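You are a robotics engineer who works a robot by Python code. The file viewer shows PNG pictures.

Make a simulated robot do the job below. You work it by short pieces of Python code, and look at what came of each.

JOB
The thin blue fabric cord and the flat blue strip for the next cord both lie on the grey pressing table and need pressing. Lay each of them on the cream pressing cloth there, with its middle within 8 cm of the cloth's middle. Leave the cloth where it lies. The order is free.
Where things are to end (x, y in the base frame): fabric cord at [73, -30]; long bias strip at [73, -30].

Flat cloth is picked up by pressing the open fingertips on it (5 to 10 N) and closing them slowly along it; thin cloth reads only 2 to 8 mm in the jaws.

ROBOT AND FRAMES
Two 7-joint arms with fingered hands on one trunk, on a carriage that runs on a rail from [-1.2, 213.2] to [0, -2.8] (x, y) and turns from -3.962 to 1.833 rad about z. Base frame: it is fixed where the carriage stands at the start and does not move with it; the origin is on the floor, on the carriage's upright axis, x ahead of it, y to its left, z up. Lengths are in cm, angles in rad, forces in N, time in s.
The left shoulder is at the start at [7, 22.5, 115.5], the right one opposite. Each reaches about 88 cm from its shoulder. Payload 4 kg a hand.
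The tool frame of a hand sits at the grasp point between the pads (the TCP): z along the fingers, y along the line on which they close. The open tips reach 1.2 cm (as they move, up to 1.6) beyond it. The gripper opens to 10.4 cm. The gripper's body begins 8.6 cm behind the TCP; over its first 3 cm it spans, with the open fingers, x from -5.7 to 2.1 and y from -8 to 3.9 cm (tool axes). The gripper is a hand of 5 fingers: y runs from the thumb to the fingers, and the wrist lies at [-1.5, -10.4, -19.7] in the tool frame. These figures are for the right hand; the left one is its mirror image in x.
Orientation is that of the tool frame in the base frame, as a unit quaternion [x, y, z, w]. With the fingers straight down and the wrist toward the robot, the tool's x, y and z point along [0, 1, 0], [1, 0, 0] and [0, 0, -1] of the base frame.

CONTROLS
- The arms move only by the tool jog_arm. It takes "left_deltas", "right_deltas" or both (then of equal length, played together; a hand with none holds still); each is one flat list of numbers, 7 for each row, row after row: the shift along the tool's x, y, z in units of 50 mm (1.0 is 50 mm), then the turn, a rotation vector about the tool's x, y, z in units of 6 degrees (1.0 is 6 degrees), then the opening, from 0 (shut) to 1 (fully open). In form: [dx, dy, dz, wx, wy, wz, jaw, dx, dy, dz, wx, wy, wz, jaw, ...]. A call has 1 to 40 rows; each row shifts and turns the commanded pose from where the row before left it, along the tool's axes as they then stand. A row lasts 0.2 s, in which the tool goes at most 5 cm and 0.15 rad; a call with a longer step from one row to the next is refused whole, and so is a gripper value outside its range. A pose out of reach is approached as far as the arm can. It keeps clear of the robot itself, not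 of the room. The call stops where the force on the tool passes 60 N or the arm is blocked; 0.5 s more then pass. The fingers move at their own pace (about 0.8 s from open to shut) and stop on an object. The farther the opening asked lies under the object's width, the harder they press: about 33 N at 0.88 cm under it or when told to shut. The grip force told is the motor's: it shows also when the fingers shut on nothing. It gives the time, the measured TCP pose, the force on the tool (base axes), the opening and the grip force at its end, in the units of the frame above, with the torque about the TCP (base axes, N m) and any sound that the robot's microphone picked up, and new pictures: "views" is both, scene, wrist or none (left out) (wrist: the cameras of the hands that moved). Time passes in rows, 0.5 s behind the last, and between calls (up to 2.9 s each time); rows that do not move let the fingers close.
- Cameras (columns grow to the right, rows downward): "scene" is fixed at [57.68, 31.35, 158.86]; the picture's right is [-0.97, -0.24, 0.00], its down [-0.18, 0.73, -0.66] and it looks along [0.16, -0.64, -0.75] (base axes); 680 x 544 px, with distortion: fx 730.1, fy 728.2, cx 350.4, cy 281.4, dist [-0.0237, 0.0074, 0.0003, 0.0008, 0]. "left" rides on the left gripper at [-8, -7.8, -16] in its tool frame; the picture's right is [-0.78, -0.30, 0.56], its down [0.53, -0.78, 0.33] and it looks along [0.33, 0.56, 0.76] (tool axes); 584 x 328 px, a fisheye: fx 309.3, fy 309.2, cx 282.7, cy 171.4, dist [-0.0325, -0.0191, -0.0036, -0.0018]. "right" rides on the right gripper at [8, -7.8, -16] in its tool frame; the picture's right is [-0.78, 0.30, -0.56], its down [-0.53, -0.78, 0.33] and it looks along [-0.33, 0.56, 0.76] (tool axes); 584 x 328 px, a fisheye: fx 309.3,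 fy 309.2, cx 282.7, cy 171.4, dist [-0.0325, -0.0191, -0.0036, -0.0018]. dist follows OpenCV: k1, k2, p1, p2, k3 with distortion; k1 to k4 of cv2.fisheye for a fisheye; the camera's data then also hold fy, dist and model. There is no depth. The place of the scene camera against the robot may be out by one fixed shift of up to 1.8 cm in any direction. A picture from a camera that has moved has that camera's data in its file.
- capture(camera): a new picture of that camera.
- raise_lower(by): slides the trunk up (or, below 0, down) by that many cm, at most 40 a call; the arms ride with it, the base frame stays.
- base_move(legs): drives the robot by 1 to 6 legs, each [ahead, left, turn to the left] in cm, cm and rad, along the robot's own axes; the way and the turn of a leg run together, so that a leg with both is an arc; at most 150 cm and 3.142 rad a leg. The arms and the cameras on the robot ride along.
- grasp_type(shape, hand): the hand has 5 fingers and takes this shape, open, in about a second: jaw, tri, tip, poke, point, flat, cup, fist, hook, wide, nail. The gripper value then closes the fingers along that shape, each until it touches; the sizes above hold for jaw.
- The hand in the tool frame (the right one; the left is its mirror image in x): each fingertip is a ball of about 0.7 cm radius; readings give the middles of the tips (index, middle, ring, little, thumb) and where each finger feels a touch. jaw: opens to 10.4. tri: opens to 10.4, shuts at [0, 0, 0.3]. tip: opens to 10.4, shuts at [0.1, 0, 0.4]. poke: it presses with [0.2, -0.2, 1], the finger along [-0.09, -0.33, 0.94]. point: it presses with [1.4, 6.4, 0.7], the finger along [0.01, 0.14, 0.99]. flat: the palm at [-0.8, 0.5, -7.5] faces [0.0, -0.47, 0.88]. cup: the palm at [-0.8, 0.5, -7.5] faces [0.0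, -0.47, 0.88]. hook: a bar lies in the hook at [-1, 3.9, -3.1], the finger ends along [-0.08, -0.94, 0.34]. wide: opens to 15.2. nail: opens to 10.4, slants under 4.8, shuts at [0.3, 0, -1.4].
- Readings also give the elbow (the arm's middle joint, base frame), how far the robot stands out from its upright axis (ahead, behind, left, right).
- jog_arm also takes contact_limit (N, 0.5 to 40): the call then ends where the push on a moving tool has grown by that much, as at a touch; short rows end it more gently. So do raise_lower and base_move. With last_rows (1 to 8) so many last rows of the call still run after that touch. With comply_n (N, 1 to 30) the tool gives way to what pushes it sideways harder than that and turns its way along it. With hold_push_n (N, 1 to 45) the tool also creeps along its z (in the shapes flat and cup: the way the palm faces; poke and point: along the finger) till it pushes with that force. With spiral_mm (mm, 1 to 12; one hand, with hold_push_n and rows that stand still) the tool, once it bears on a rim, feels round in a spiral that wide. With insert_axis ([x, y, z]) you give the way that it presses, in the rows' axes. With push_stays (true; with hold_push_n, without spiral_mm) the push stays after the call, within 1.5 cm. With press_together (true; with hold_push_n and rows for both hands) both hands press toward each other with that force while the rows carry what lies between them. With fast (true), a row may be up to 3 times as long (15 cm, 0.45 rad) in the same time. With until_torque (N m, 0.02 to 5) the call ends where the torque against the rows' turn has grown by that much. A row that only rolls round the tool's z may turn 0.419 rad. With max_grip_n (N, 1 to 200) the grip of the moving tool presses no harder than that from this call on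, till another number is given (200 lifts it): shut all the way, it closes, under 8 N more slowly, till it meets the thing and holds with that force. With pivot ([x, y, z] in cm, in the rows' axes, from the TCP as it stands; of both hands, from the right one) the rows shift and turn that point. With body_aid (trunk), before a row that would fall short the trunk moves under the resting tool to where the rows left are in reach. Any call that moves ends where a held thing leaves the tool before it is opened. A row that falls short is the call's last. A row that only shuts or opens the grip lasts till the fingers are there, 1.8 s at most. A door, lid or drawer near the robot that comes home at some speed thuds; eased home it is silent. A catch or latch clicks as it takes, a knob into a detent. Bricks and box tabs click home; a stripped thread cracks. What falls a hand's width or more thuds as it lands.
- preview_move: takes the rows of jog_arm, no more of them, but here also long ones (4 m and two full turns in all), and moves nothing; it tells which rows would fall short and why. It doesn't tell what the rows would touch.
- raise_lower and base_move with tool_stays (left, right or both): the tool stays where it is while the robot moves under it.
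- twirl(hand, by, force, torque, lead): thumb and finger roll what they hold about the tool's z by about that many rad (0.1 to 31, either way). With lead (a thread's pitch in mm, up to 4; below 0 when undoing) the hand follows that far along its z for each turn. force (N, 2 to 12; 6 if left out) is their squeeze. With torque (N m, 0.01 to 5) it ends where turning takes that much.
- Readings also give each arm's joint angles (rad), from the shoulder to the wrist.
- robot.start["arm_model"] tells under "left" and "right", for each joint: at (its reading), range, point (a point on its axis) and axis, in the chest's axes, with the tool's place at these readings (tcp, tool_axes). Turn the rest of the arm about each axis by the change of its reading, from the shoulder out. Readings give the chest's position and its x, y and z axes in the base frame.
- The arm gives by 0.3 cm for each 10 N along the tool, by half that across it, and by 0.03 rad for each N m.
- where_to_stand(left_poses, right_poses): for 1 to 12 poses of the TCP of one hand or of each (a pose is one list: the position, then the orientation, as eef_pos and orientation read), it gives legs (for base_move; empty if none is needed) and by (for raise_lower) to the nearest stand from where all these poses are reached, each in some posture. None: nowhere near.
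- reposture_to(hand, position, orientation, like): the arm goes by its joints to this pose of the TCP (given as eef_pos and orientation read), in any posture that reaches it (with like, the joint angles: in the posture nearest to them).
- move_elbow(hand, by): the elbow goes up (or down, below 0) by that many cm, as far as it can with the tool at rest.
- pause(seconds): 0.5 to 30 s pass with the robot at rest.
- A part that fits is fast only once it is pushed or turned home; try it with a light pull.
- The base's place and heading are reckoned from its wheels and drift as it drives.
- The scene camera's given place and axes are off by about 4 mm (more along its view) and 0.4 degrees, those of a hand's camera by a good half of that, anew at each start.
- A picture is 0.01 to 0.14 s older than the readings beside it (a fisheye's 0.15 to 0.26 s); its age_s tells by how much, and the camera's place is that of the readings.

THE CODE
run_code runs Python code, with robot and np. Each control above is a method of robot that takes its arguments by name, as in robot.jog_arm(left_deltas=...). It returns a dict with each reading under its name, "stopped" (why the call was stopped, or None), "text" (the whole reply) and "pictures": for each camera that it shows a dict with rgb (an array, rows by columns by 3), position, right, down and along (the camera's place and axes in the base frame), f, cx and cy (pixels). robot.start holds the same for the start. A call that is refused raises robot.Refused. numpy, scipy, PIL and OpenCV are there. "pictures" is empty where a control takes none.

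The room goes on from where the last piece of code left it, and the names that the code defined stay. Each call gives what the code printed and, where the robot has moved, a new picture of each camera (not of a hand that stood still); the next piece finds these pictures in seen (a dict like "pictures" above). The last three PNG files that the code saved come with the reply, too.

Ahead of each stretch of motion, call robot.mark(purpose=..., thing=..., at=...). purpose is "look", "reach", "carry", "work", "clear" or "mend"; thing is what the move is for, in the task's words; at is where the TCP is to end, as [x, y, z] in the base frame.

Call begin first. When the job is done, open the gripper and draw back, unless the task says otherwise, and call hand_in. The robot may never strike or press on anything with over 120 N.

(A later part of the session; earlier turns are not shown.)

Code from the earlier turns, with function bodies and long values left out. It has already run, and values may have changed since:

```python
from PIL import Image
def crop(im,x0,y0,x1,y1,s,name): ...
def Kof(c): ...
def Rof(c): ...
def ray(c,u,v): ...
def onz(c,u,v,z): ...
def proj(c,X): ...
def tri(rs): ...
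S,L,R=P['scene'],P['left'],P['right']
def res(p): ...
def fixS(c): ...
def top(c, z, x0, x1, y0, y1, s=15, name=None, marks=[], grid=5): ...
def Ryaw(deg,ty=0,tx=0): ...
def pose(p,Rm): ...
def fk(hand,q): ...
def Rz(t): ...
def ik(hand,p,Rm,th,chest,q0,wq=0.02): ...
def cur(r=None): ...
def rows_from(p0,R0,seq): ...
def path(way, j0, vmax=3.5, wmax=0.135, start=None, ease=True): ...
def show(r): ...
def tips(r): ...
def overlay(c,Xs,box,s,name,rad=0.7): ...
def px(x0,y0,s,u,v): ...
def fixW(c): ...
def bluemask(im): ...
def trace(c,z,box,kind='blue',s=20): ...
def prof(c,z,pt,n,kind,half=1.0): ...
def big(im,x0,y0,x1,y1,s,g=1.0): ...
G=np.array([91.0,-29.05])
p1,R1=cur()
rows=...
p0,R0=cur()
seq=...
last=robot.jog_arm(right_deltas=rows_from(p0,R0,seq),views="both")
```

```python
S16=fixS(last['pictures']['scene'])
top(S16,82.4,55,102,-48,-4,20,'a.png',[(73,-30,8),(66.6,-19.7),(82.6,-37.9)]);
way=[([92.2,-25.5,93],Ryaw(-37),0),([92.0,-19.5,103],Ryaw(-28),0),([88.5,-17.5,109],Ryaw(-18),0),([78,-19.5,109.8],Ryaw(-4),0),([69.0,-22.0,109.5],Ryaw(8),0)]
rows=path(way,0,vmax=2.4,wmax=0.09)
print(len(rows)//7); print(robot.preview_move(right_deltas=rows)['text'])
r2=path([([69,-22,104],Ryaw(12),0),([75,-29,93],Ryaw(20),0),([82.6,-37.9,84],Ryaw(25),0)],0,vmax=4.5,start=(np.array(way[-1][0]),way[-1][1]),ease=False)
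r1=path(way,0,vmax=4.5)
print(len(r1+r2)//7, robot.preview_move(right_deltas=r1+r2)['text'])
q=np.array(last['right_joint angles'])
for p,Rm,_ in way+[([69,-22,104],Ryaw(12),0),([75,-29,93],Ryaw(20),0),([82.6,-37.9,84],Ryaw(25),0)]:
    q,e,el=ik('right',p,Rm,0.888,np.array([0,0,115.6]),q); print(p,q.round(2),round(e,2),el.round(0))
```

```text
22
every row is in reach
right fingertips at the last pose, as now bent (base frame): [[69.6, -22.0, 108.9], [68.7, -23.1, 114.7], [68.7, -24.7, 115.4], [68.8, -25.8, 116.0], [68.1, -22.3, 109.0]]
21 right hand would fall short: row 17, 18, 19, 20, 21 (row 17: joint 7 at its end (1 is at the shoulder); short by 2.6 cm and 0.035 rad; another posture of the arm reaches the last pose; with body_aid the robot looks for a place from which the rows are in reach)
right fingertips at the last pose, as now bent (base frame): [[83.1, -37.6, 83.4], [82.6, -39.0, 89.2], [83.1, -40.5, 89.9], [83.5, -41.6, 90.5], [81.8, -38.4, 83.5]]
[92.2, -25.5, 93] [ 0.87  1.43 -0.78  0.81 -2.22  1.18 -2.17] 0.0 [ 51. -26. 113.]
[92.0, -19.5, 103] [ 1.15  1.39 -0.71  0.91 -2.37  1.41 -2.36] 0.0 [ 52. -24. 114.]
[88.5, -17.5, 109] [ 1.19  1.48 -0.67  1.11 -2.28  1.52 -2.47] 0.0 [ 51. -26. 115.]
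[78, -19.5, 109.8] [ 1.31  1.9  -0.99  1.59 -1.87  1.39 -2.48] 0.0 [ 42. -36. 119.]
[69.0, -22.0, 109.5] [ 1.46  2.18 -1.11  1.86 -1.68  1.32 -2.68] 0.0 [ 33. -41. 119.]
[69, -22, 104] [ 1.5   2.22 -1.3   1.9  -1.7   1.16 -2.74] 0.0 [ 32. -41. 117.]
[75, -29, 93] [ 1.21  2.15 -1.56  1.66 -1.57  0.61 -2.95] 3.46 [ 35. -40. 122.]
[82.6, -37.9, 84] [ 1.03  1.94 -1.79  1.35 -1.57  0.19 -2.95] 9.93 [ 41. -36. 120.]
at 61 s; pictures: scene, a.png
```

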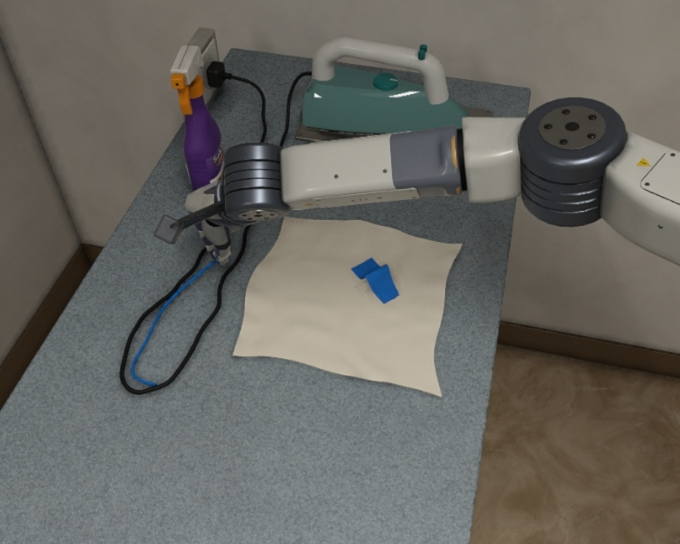

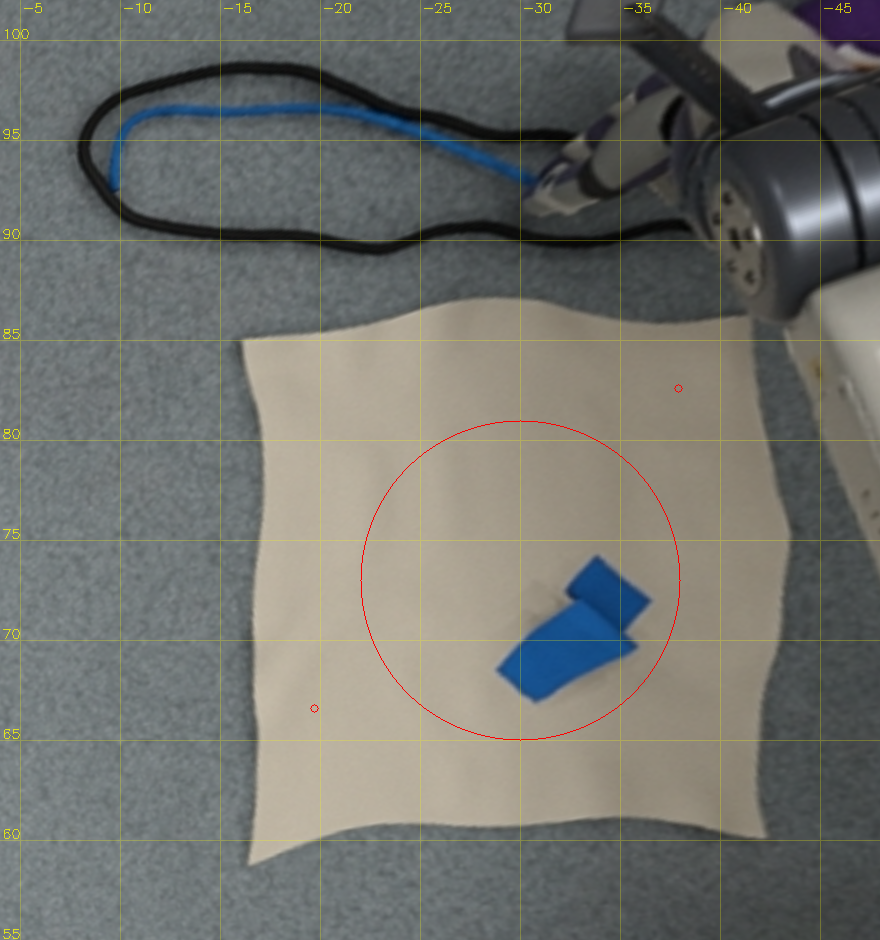

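```python
way=[([92.2,-25.5,93],Ryaw(-37),0),([92.0,-19.5,103],Ryaw(-31),0),([88.5,-17.5,109],Ryaw(-24),0),([79,-20,109.8],Ryaw(-14),0),([70.0,-23.0,109.3],Ryaw(-6),0)]
rows=path(way,0,vmax=2.4,wmax=0.09)
r2=path([([70,-23,104],Ryaw(-6),0),([76,-28,93],Ryaw(-6),0),([80.5,-38.5,84],Ryaw(-6),0)],0,vmax=4.5,start=(np.array(way[-1][0]),way[-1][1]),ease=False)
r1=path(way,0,vmax=4.5)
pv2=robot.preview_move(right_deltas=r1+r2)['text']; print(pv2)
pv=robot.preview_move(right_deltas=rows)['text']; print(len(rows)//7,pv)
if 'every row is in reach' in pv and 'every row is in reach' in pv2:
    robot.mark(purpose="carry",thing="fabric cord",at=[80.5,-38.5,84])
    last=robot.jog_arm(right_deltas=rows,views="both"); show(last)
    W17=fixW(last['pictures']['right']); S17=fixS(last['pictures']['scene'])
    Image.fromarray(big(W17['rgb'],120,140,360,328,4,1.2)).save('a.png')
    Image.fromarray(big(S17['rgb'],230,130,480,420,3,1.2)).save('b.png')
```

```text
every row is in reach
right fingertips at the last pose, as now bent (base frame): [[81.1, -38.6, 83.4], [80.0, -39.5, 89.2], [79.6, -41.0, 89.9], [79.4, -42.1, 90.5], [79.6, -38.5, 83.5]]
21 every row is in reach
right fingertips at the last pose, as now bent (base frame): [[70.6, -23.1, 108.7], [69.5, -24.0, 114.5], [69.1, -25.5, 115.2], [68.9, -26.6, 115.8], [69.1, -23.0, 108.8]]
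stopped None
time 65.6
right_eef_pos [70.07, -23.06, 109.26]
right_orientation [0.744, 0.668, 0.0, 0.002]
right_wrist_force [-0.4, -0.2, 0.7]
right_ft_torque [0.0, -0.01, -0.02]
right_width 0.0
right_grip_force 2.8
right_fingertips [[0.07, 0.59, 0.48], [-0.84, -0.43, -5.31], [-2.49, -0.51, -6.03], [-3.63, -0.76, -6.56], [-0.05, -0.87, 0.37]]
right_joint angles [1.25, 2.206, -1.054, 1.871, -1.747, 1.271, -2.384]
right_elbow [33.01, -40.43, 122.61]
chest position [0.08, -0.03, 115.72]
["right joints allow a turn about the tool's z of"]
at 66 s; pictures: scene, right, a.png, b.png
```

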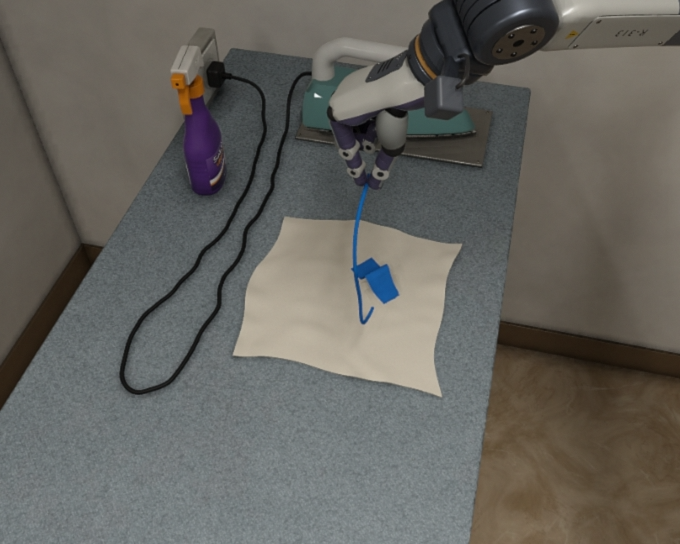

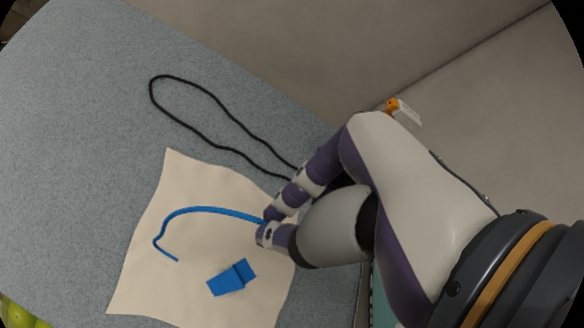

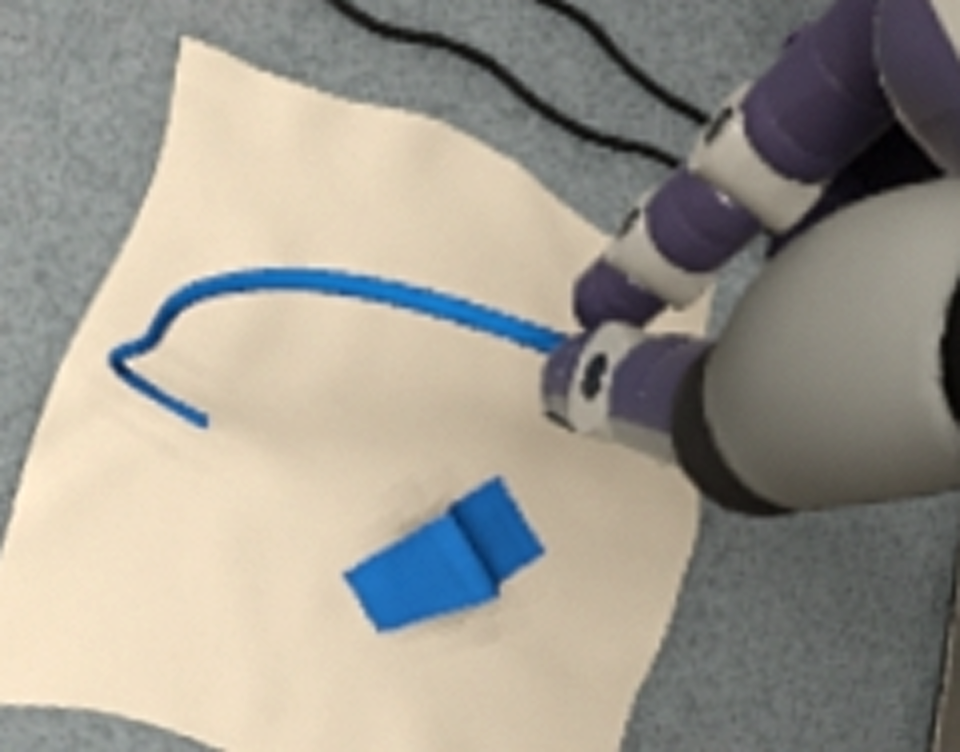

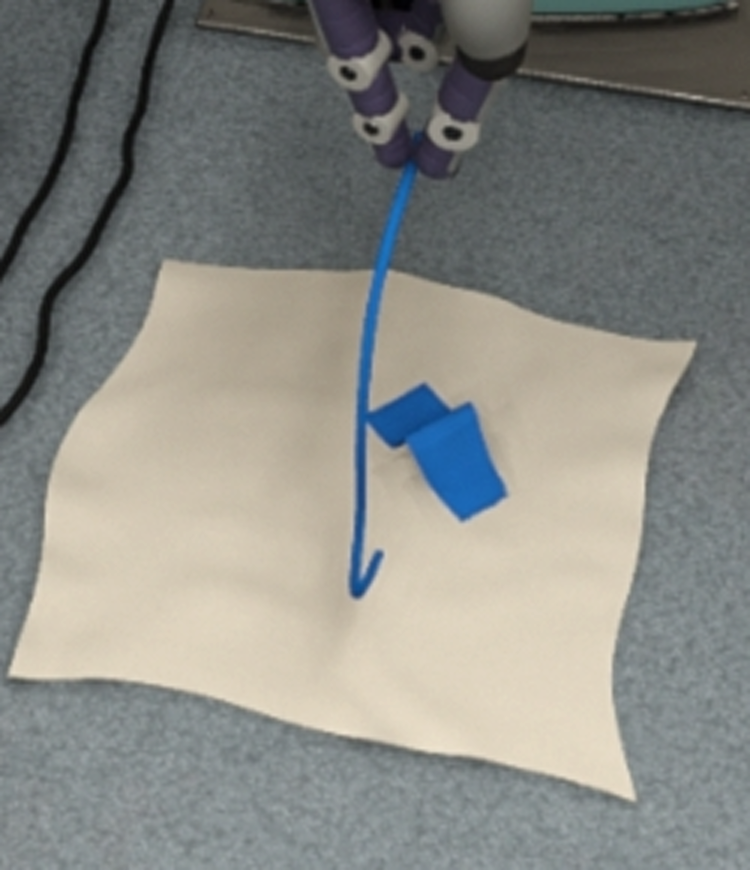

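```python
for k,(a,b) in {'end':((208,424),(381,551)),'bend':((116,358),(357,594))}.items():
    X,e=tri([ray(W17,*px(120,140,4,*a)),ray(S17,*px(230,130,3,*b))]); print(k,X.round(2),np.round(e,2))
wp=[(545,343),(480,320),(400,295),(300,278),(230,282),(180,302),(155,335)]
sp=np.array([(412,165),(397,210),(380,270),(369,330),(364,400),(361,470),(359,540),(357,590)],float)
t=np.linspace(0,len(sp)-1,200); spd=np.stack([np.interp(t,range(len(sp)),sp[:,i]) for i in (0,1)],1)
for a in wp:
    best=min((tri([ray(W17,*px(120,140,4,*a)),ray(S17,*px(230,130,3,*b))]) for b in spd),key=lambda r:r[1][0]); print(best[0].round(1),np.round(best[1],2))
```

```text
end [ 70.41 -21.49  88.62] [0.03 0.03]
bend [ 70.61 -17.98  90.23] [0.07 0.07]
[ 70.  -23.  107.2] [0. 0.]
[ 70.1 -21.9 106.6] [0. 0.]
[ 70.2 -20.7 105.9] [0. 0.]
[ 70.3 -19.3 104.2] [0. 0.]
[ 70.3 -18.4 102.3] [0.01 0.01]
[ 70.3 -18.   99.5] [0. 0.]
[ 70.5 -18.2  95.4] [0. 0.]
at 66 s; pictures: none, as the robot has not moved
```

```python
Rl=Ryaw(-4)
way=[([70.2,-25.0,105.5],Ryaw(-6),0),([71.4,-26.1,102.5],Ryaw(-6),0),([74.8,-28.5,98.2],Ryaw(-5),0),([77.1,-33.0,92.5],Rl,0),([77.9,-37.0,87.3],Rl,0),([78.0,-38.8,84.0],Rl,0)]
rows=path(way,0,vmax=1.9,wmax=0.09)
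pv=robot.preview_move(right_deltas=rows)['text']; print(len(rows)//7,pv)
if 'every row is in reach' in pv:
    robot.mark(purpose="carry",thing="fabric cord",at=[78.0,-38.8,84.0])
    last=robot.jog_arm(right_deltas=rows,views="both"); show(last)
    W18=fixW(last['pictures']['right']); S18=fixS(last['pictures']['scene'])
    top(S18,82.6,55,92,-48,-12,24,'a.png',[(73,-30,8)]);
```

```text
19 every row is in reach
right fingertips at the last pose, as now bent (base frame): [[78.5, -38.6, 83.4], [77.5, -39.6, 89.2], [77.2, -41.2, 89.9], [77.0, -42.3, 90.5], [77.1, -38.7, 83.5]]
stopped None
time 74.4
right_eef_pos [77.95, -38.73, 84.06]
right_orientation [0.73, 0.684, 0.001, -0.003]
right_wrist_force [0.4, -0.1, 0.7]
right_ft_torque [0.04, -0.01, -0.05]
right_width 0.0
right_grip_force 2.8
right_fingertips [[0.07, 0.59, 0.48], [-0.84, -0.43, -5.31], [-2.49, -0.51, -6.03], [-3.63, -0.76, -6.56], [-0.05, -0.87, 0.37]]
right_joint angles [1.534, 2.032, -1.962, 1.223, -1.524, 0.541, -2.946]
right_elbow [37.47, -38.91, 115.42]
chest position [-0.03, 0.02, 115.92]
["right joints allow a turn about the tool's z of"]
at 74 s; pictures: scene, right, a.png
```

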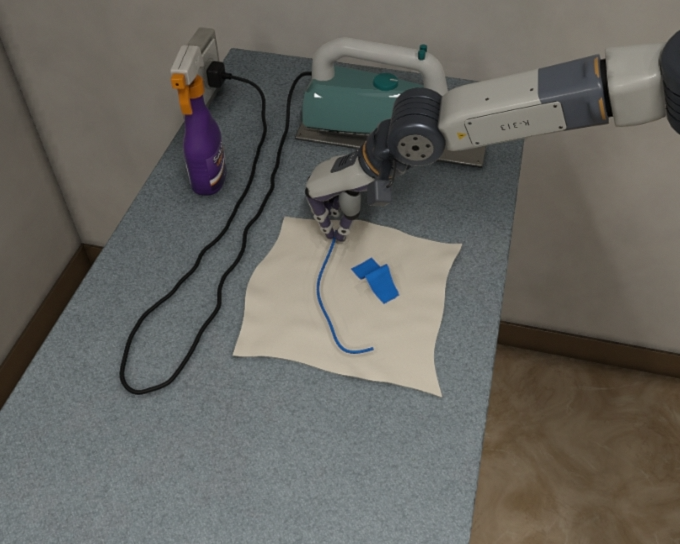

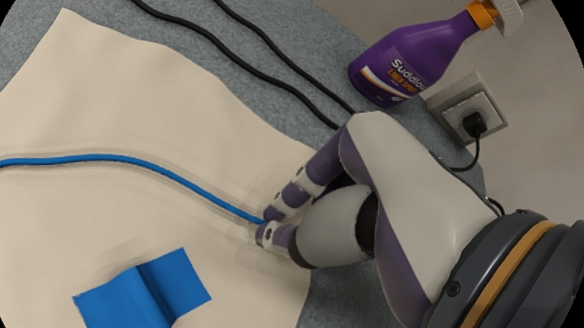

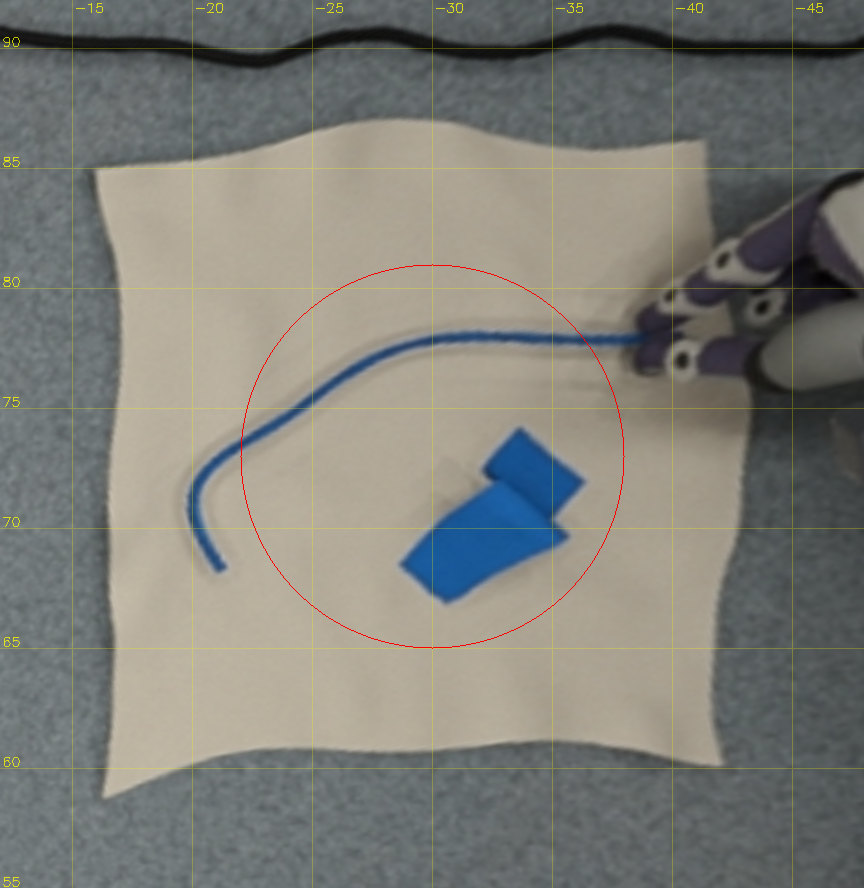

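```python
p0,R0=cur()
seq=[(p0+[0,0,-0.25],R0,0),(p0+[0,0,-0.45],R0,0),(p0+[0,0,-0.45],R0,0.12),(p0+[0,0,-0.45],R0,0.25)]
rowsA=rows_from(p0,R0,seq)
way=[([77.9,-38.5,87.0],Ryaw(-6),0.3),([75,-36,94],Ryaw(-14),0.8),([64,-30,101],Ryaw(-20),1.0)]
rowsB=path(way,0.25,vmax=3.0,start=(p0+[0,0,-0.45],R0))
pv=robot.preview_move(right_deltas=rowsA+rowsB)['text']; print(len(rowsA+rowsB)//7,pv)
if 'every row is in reach' in pv:
    robot.mark(purpose="clear",thing="fabric cord",at=[64,-30,101])
    last=robot.jog_arm(right_deltas=rowsA+rowsB,views="both"); show(last)
    W19=fixW(last['pictures']['right']); S19=fixS(last['pictures']['scene'])
    top(S19,82.6,55,102,-50,-4,20,'a.png',[(73,-30,8)]);
    top(W19,82.6,55,102,-50,-4,20,'b.png',[(73,-30,8)]);
```

```text
15 every row is in reach
right fingertips at the last pose, as now bent (base frame): [[64.6, -30.1, 100.3], [63.3, -30.6, 106.1], [62.6, -32.1, 106.8], [62.1, -33.1, 107.4], [63.2, -29.7, 100.4]]
stopped None
time 79.0
right_eef_pos [64.08, -29.95, 100.91]
right_orientation [0.819, 0.574, 0.0, 0.001]
right_wrist_force [-0.6, 0.9, -0.1]
right_ft_torque [0.02, 0.0, 0.01]
right_width 10.4
right_grip_force 0.0
right_fingertips [[0.01, 5.79, 0.22], [-0.9, -0.35, -4.79], [-2.54, -0.68, -5.58], [-3.7, -0.81, -6.22], [-0.02, -5.9, 0.23]]
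right_joint angles [1.243, 2.454, -1.358, 2.063, -1.897, 1.061, -2.107]
right_elbow [24.74, -41.62, 124.14]
chest position [-0.0, -0.06, 115.5]
["right joints allow a turn about the tool's z of"]
at 79 s; pictures: scene, right, a.png, b.png
```

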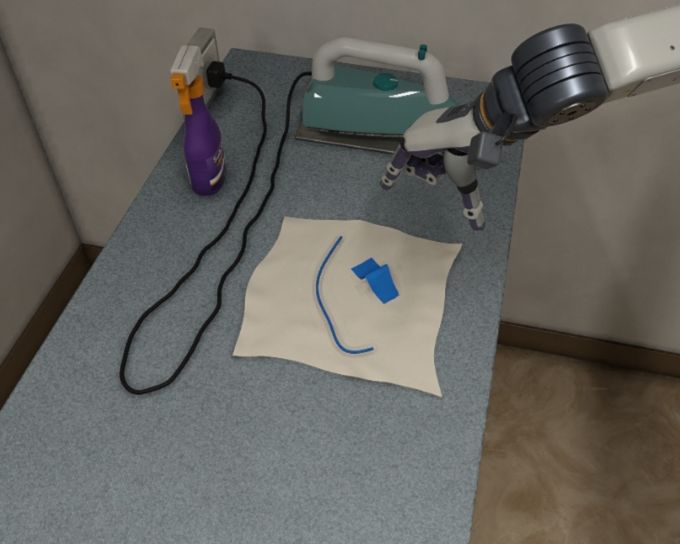

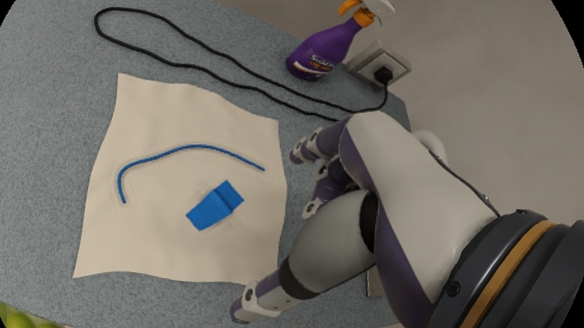

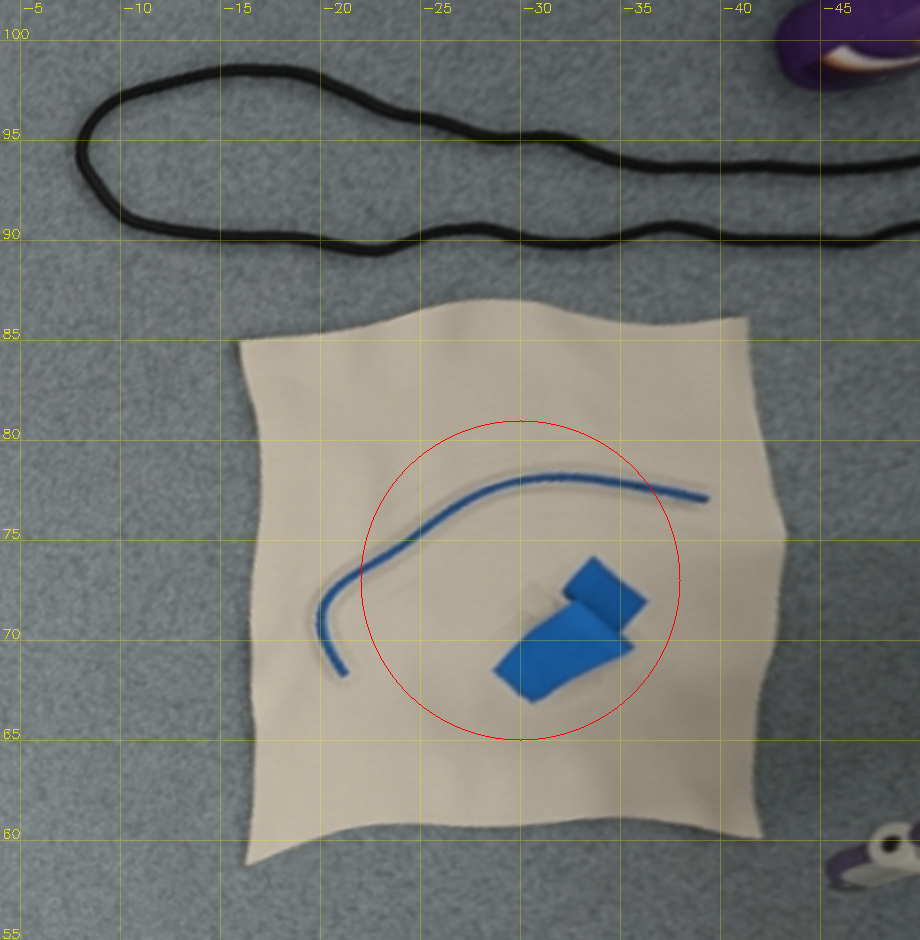

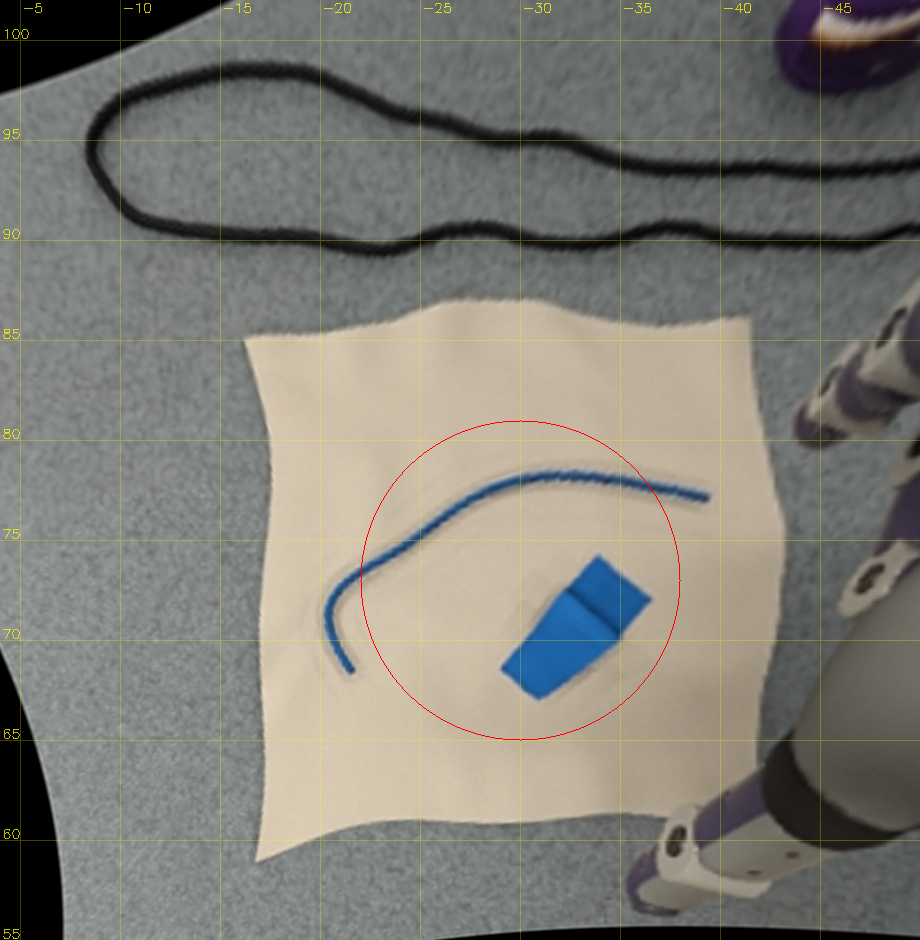

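```python
from scipy import ndimage as ndi
for nm,c in (('scene',S19),('wrist',W19)):
    s=20; im=top(c,82.55,56,89,-45,-14,s,grid=0)
    m=bluemask(im); lab,nl=ndi.label(m)
    cream=(im[...,0].astype(int)-im[...,2]>12)&(im[...,0]>110); cream=ndi.binary_fill_holes(ndi.binary_closing(cream|m,iterations=4))
    l2,_=ndi.label(cream); cream=l2==l2[im.shape[0]//2,im.shape[1]//2]
    r_,c_=np.nonzero(cream); cm=np.array([89-r_.mean()/s,-14-c_.mean()/s]); print(nm,'cloth middle',cm.round(1))
    for i in range(1,nl+1):
        r_,c_=np.nonzero(lab==i)
        if len(r_)>800:
            X=np.stack([89-r_/s,-14-c_/s],1); mm=X.mean(0); bb=(X.min(0)+X.max(0))/2
            print('  extent',np.ptp(X,axis=0).round(1),'centroid',mm.round(1),'to cloth middle',np.linalg.norm(mm-cm).round(1),'to (73,-30)',np.linalg.norm(mm-[73,-30]).round(1),'box middle',bb.round(1))
for k,(a,b) in {}.items(): pass
d=np.abs(S19['rgb'].astype(int)-S['rgb'].astype(int)).clip(0,80)*3
crop(d.astype(np.uint8),90,10,540,490,2,'a.png')
Image.fromarray(np.hstack([big(S19['rgb'],335,240,415,320,6,1.2),big(W19['rgb'],175,165,255,245,6,1.2)])).save('b.png')
```

```text
scene cloth middle [ 73.4 -29.4]
  extent [10.  19.2] centroid [ 75.  -27.1] to cloth middle 2.8 to (73,-30) 3.5 box middle [ 73.3 -29.5]
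  extent [7.1 7.4] centroid [ 70.3 -32.7] to cloth middle 4.5 to (73,-30) 3.8 box middle [ 70.6 -32.5]
wrist cloth middle [ 73.2 -29.8]
  extent [10. 19.] centroid [ 75.3 -27.5] to cloth middle 3.1 to (73,-30) 3.4 box middle [ 73.4 -29.7]
  extent [7.  7.3] centroid [ 70.6 -32.8] to cloth middle 4.0 to (73,-30) 3.7 box middle [ 70.6 -32.8]
at 79 s; pictures: a.png, b.png
```

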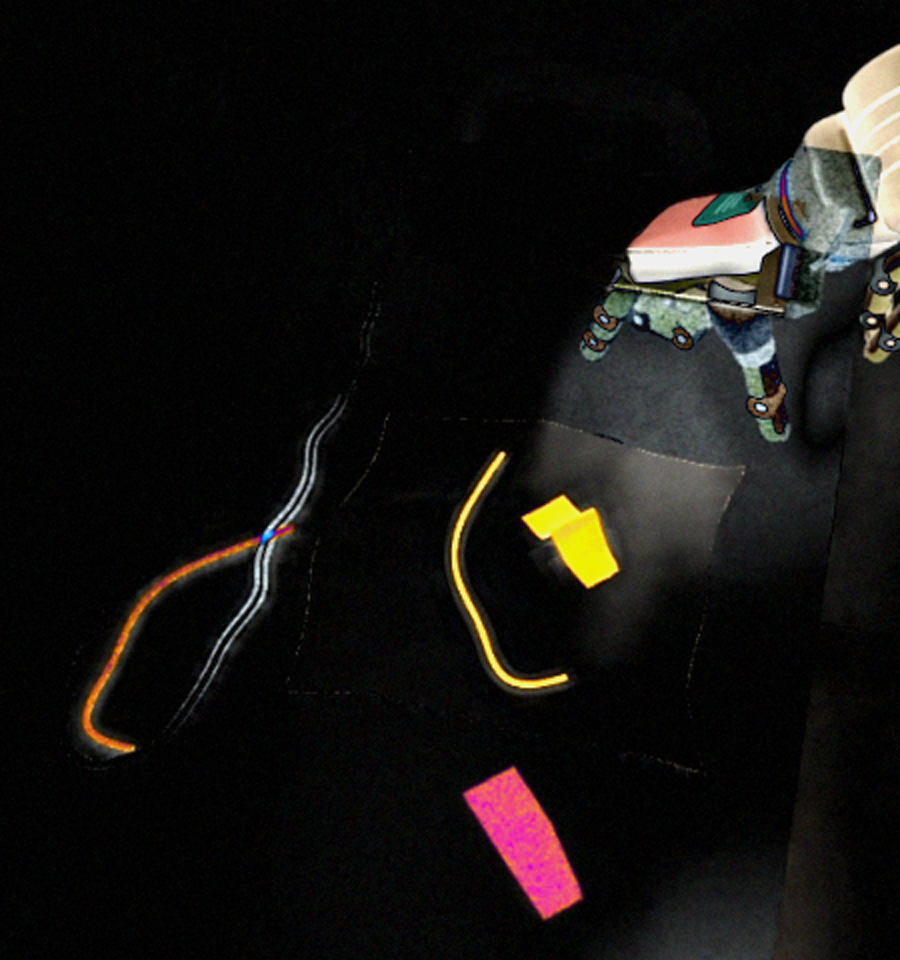

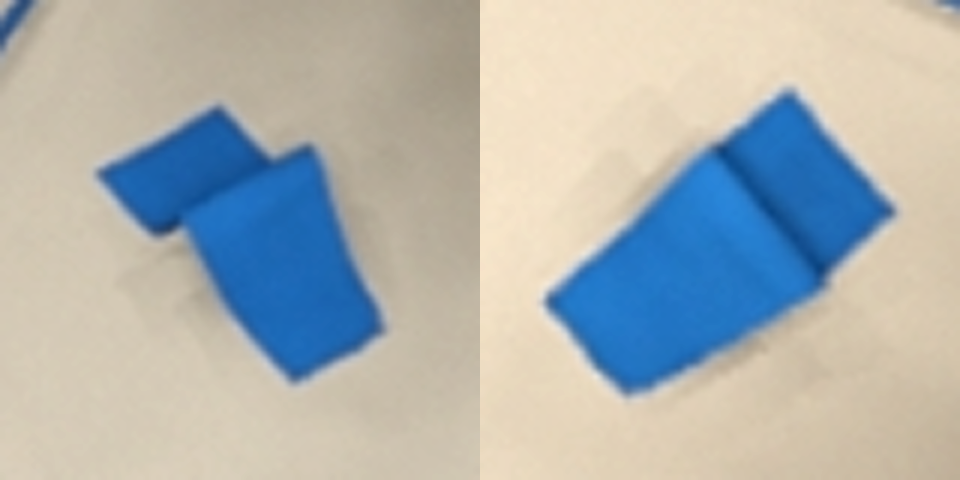

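Request:
hand_in()

```text
Handed in.
```

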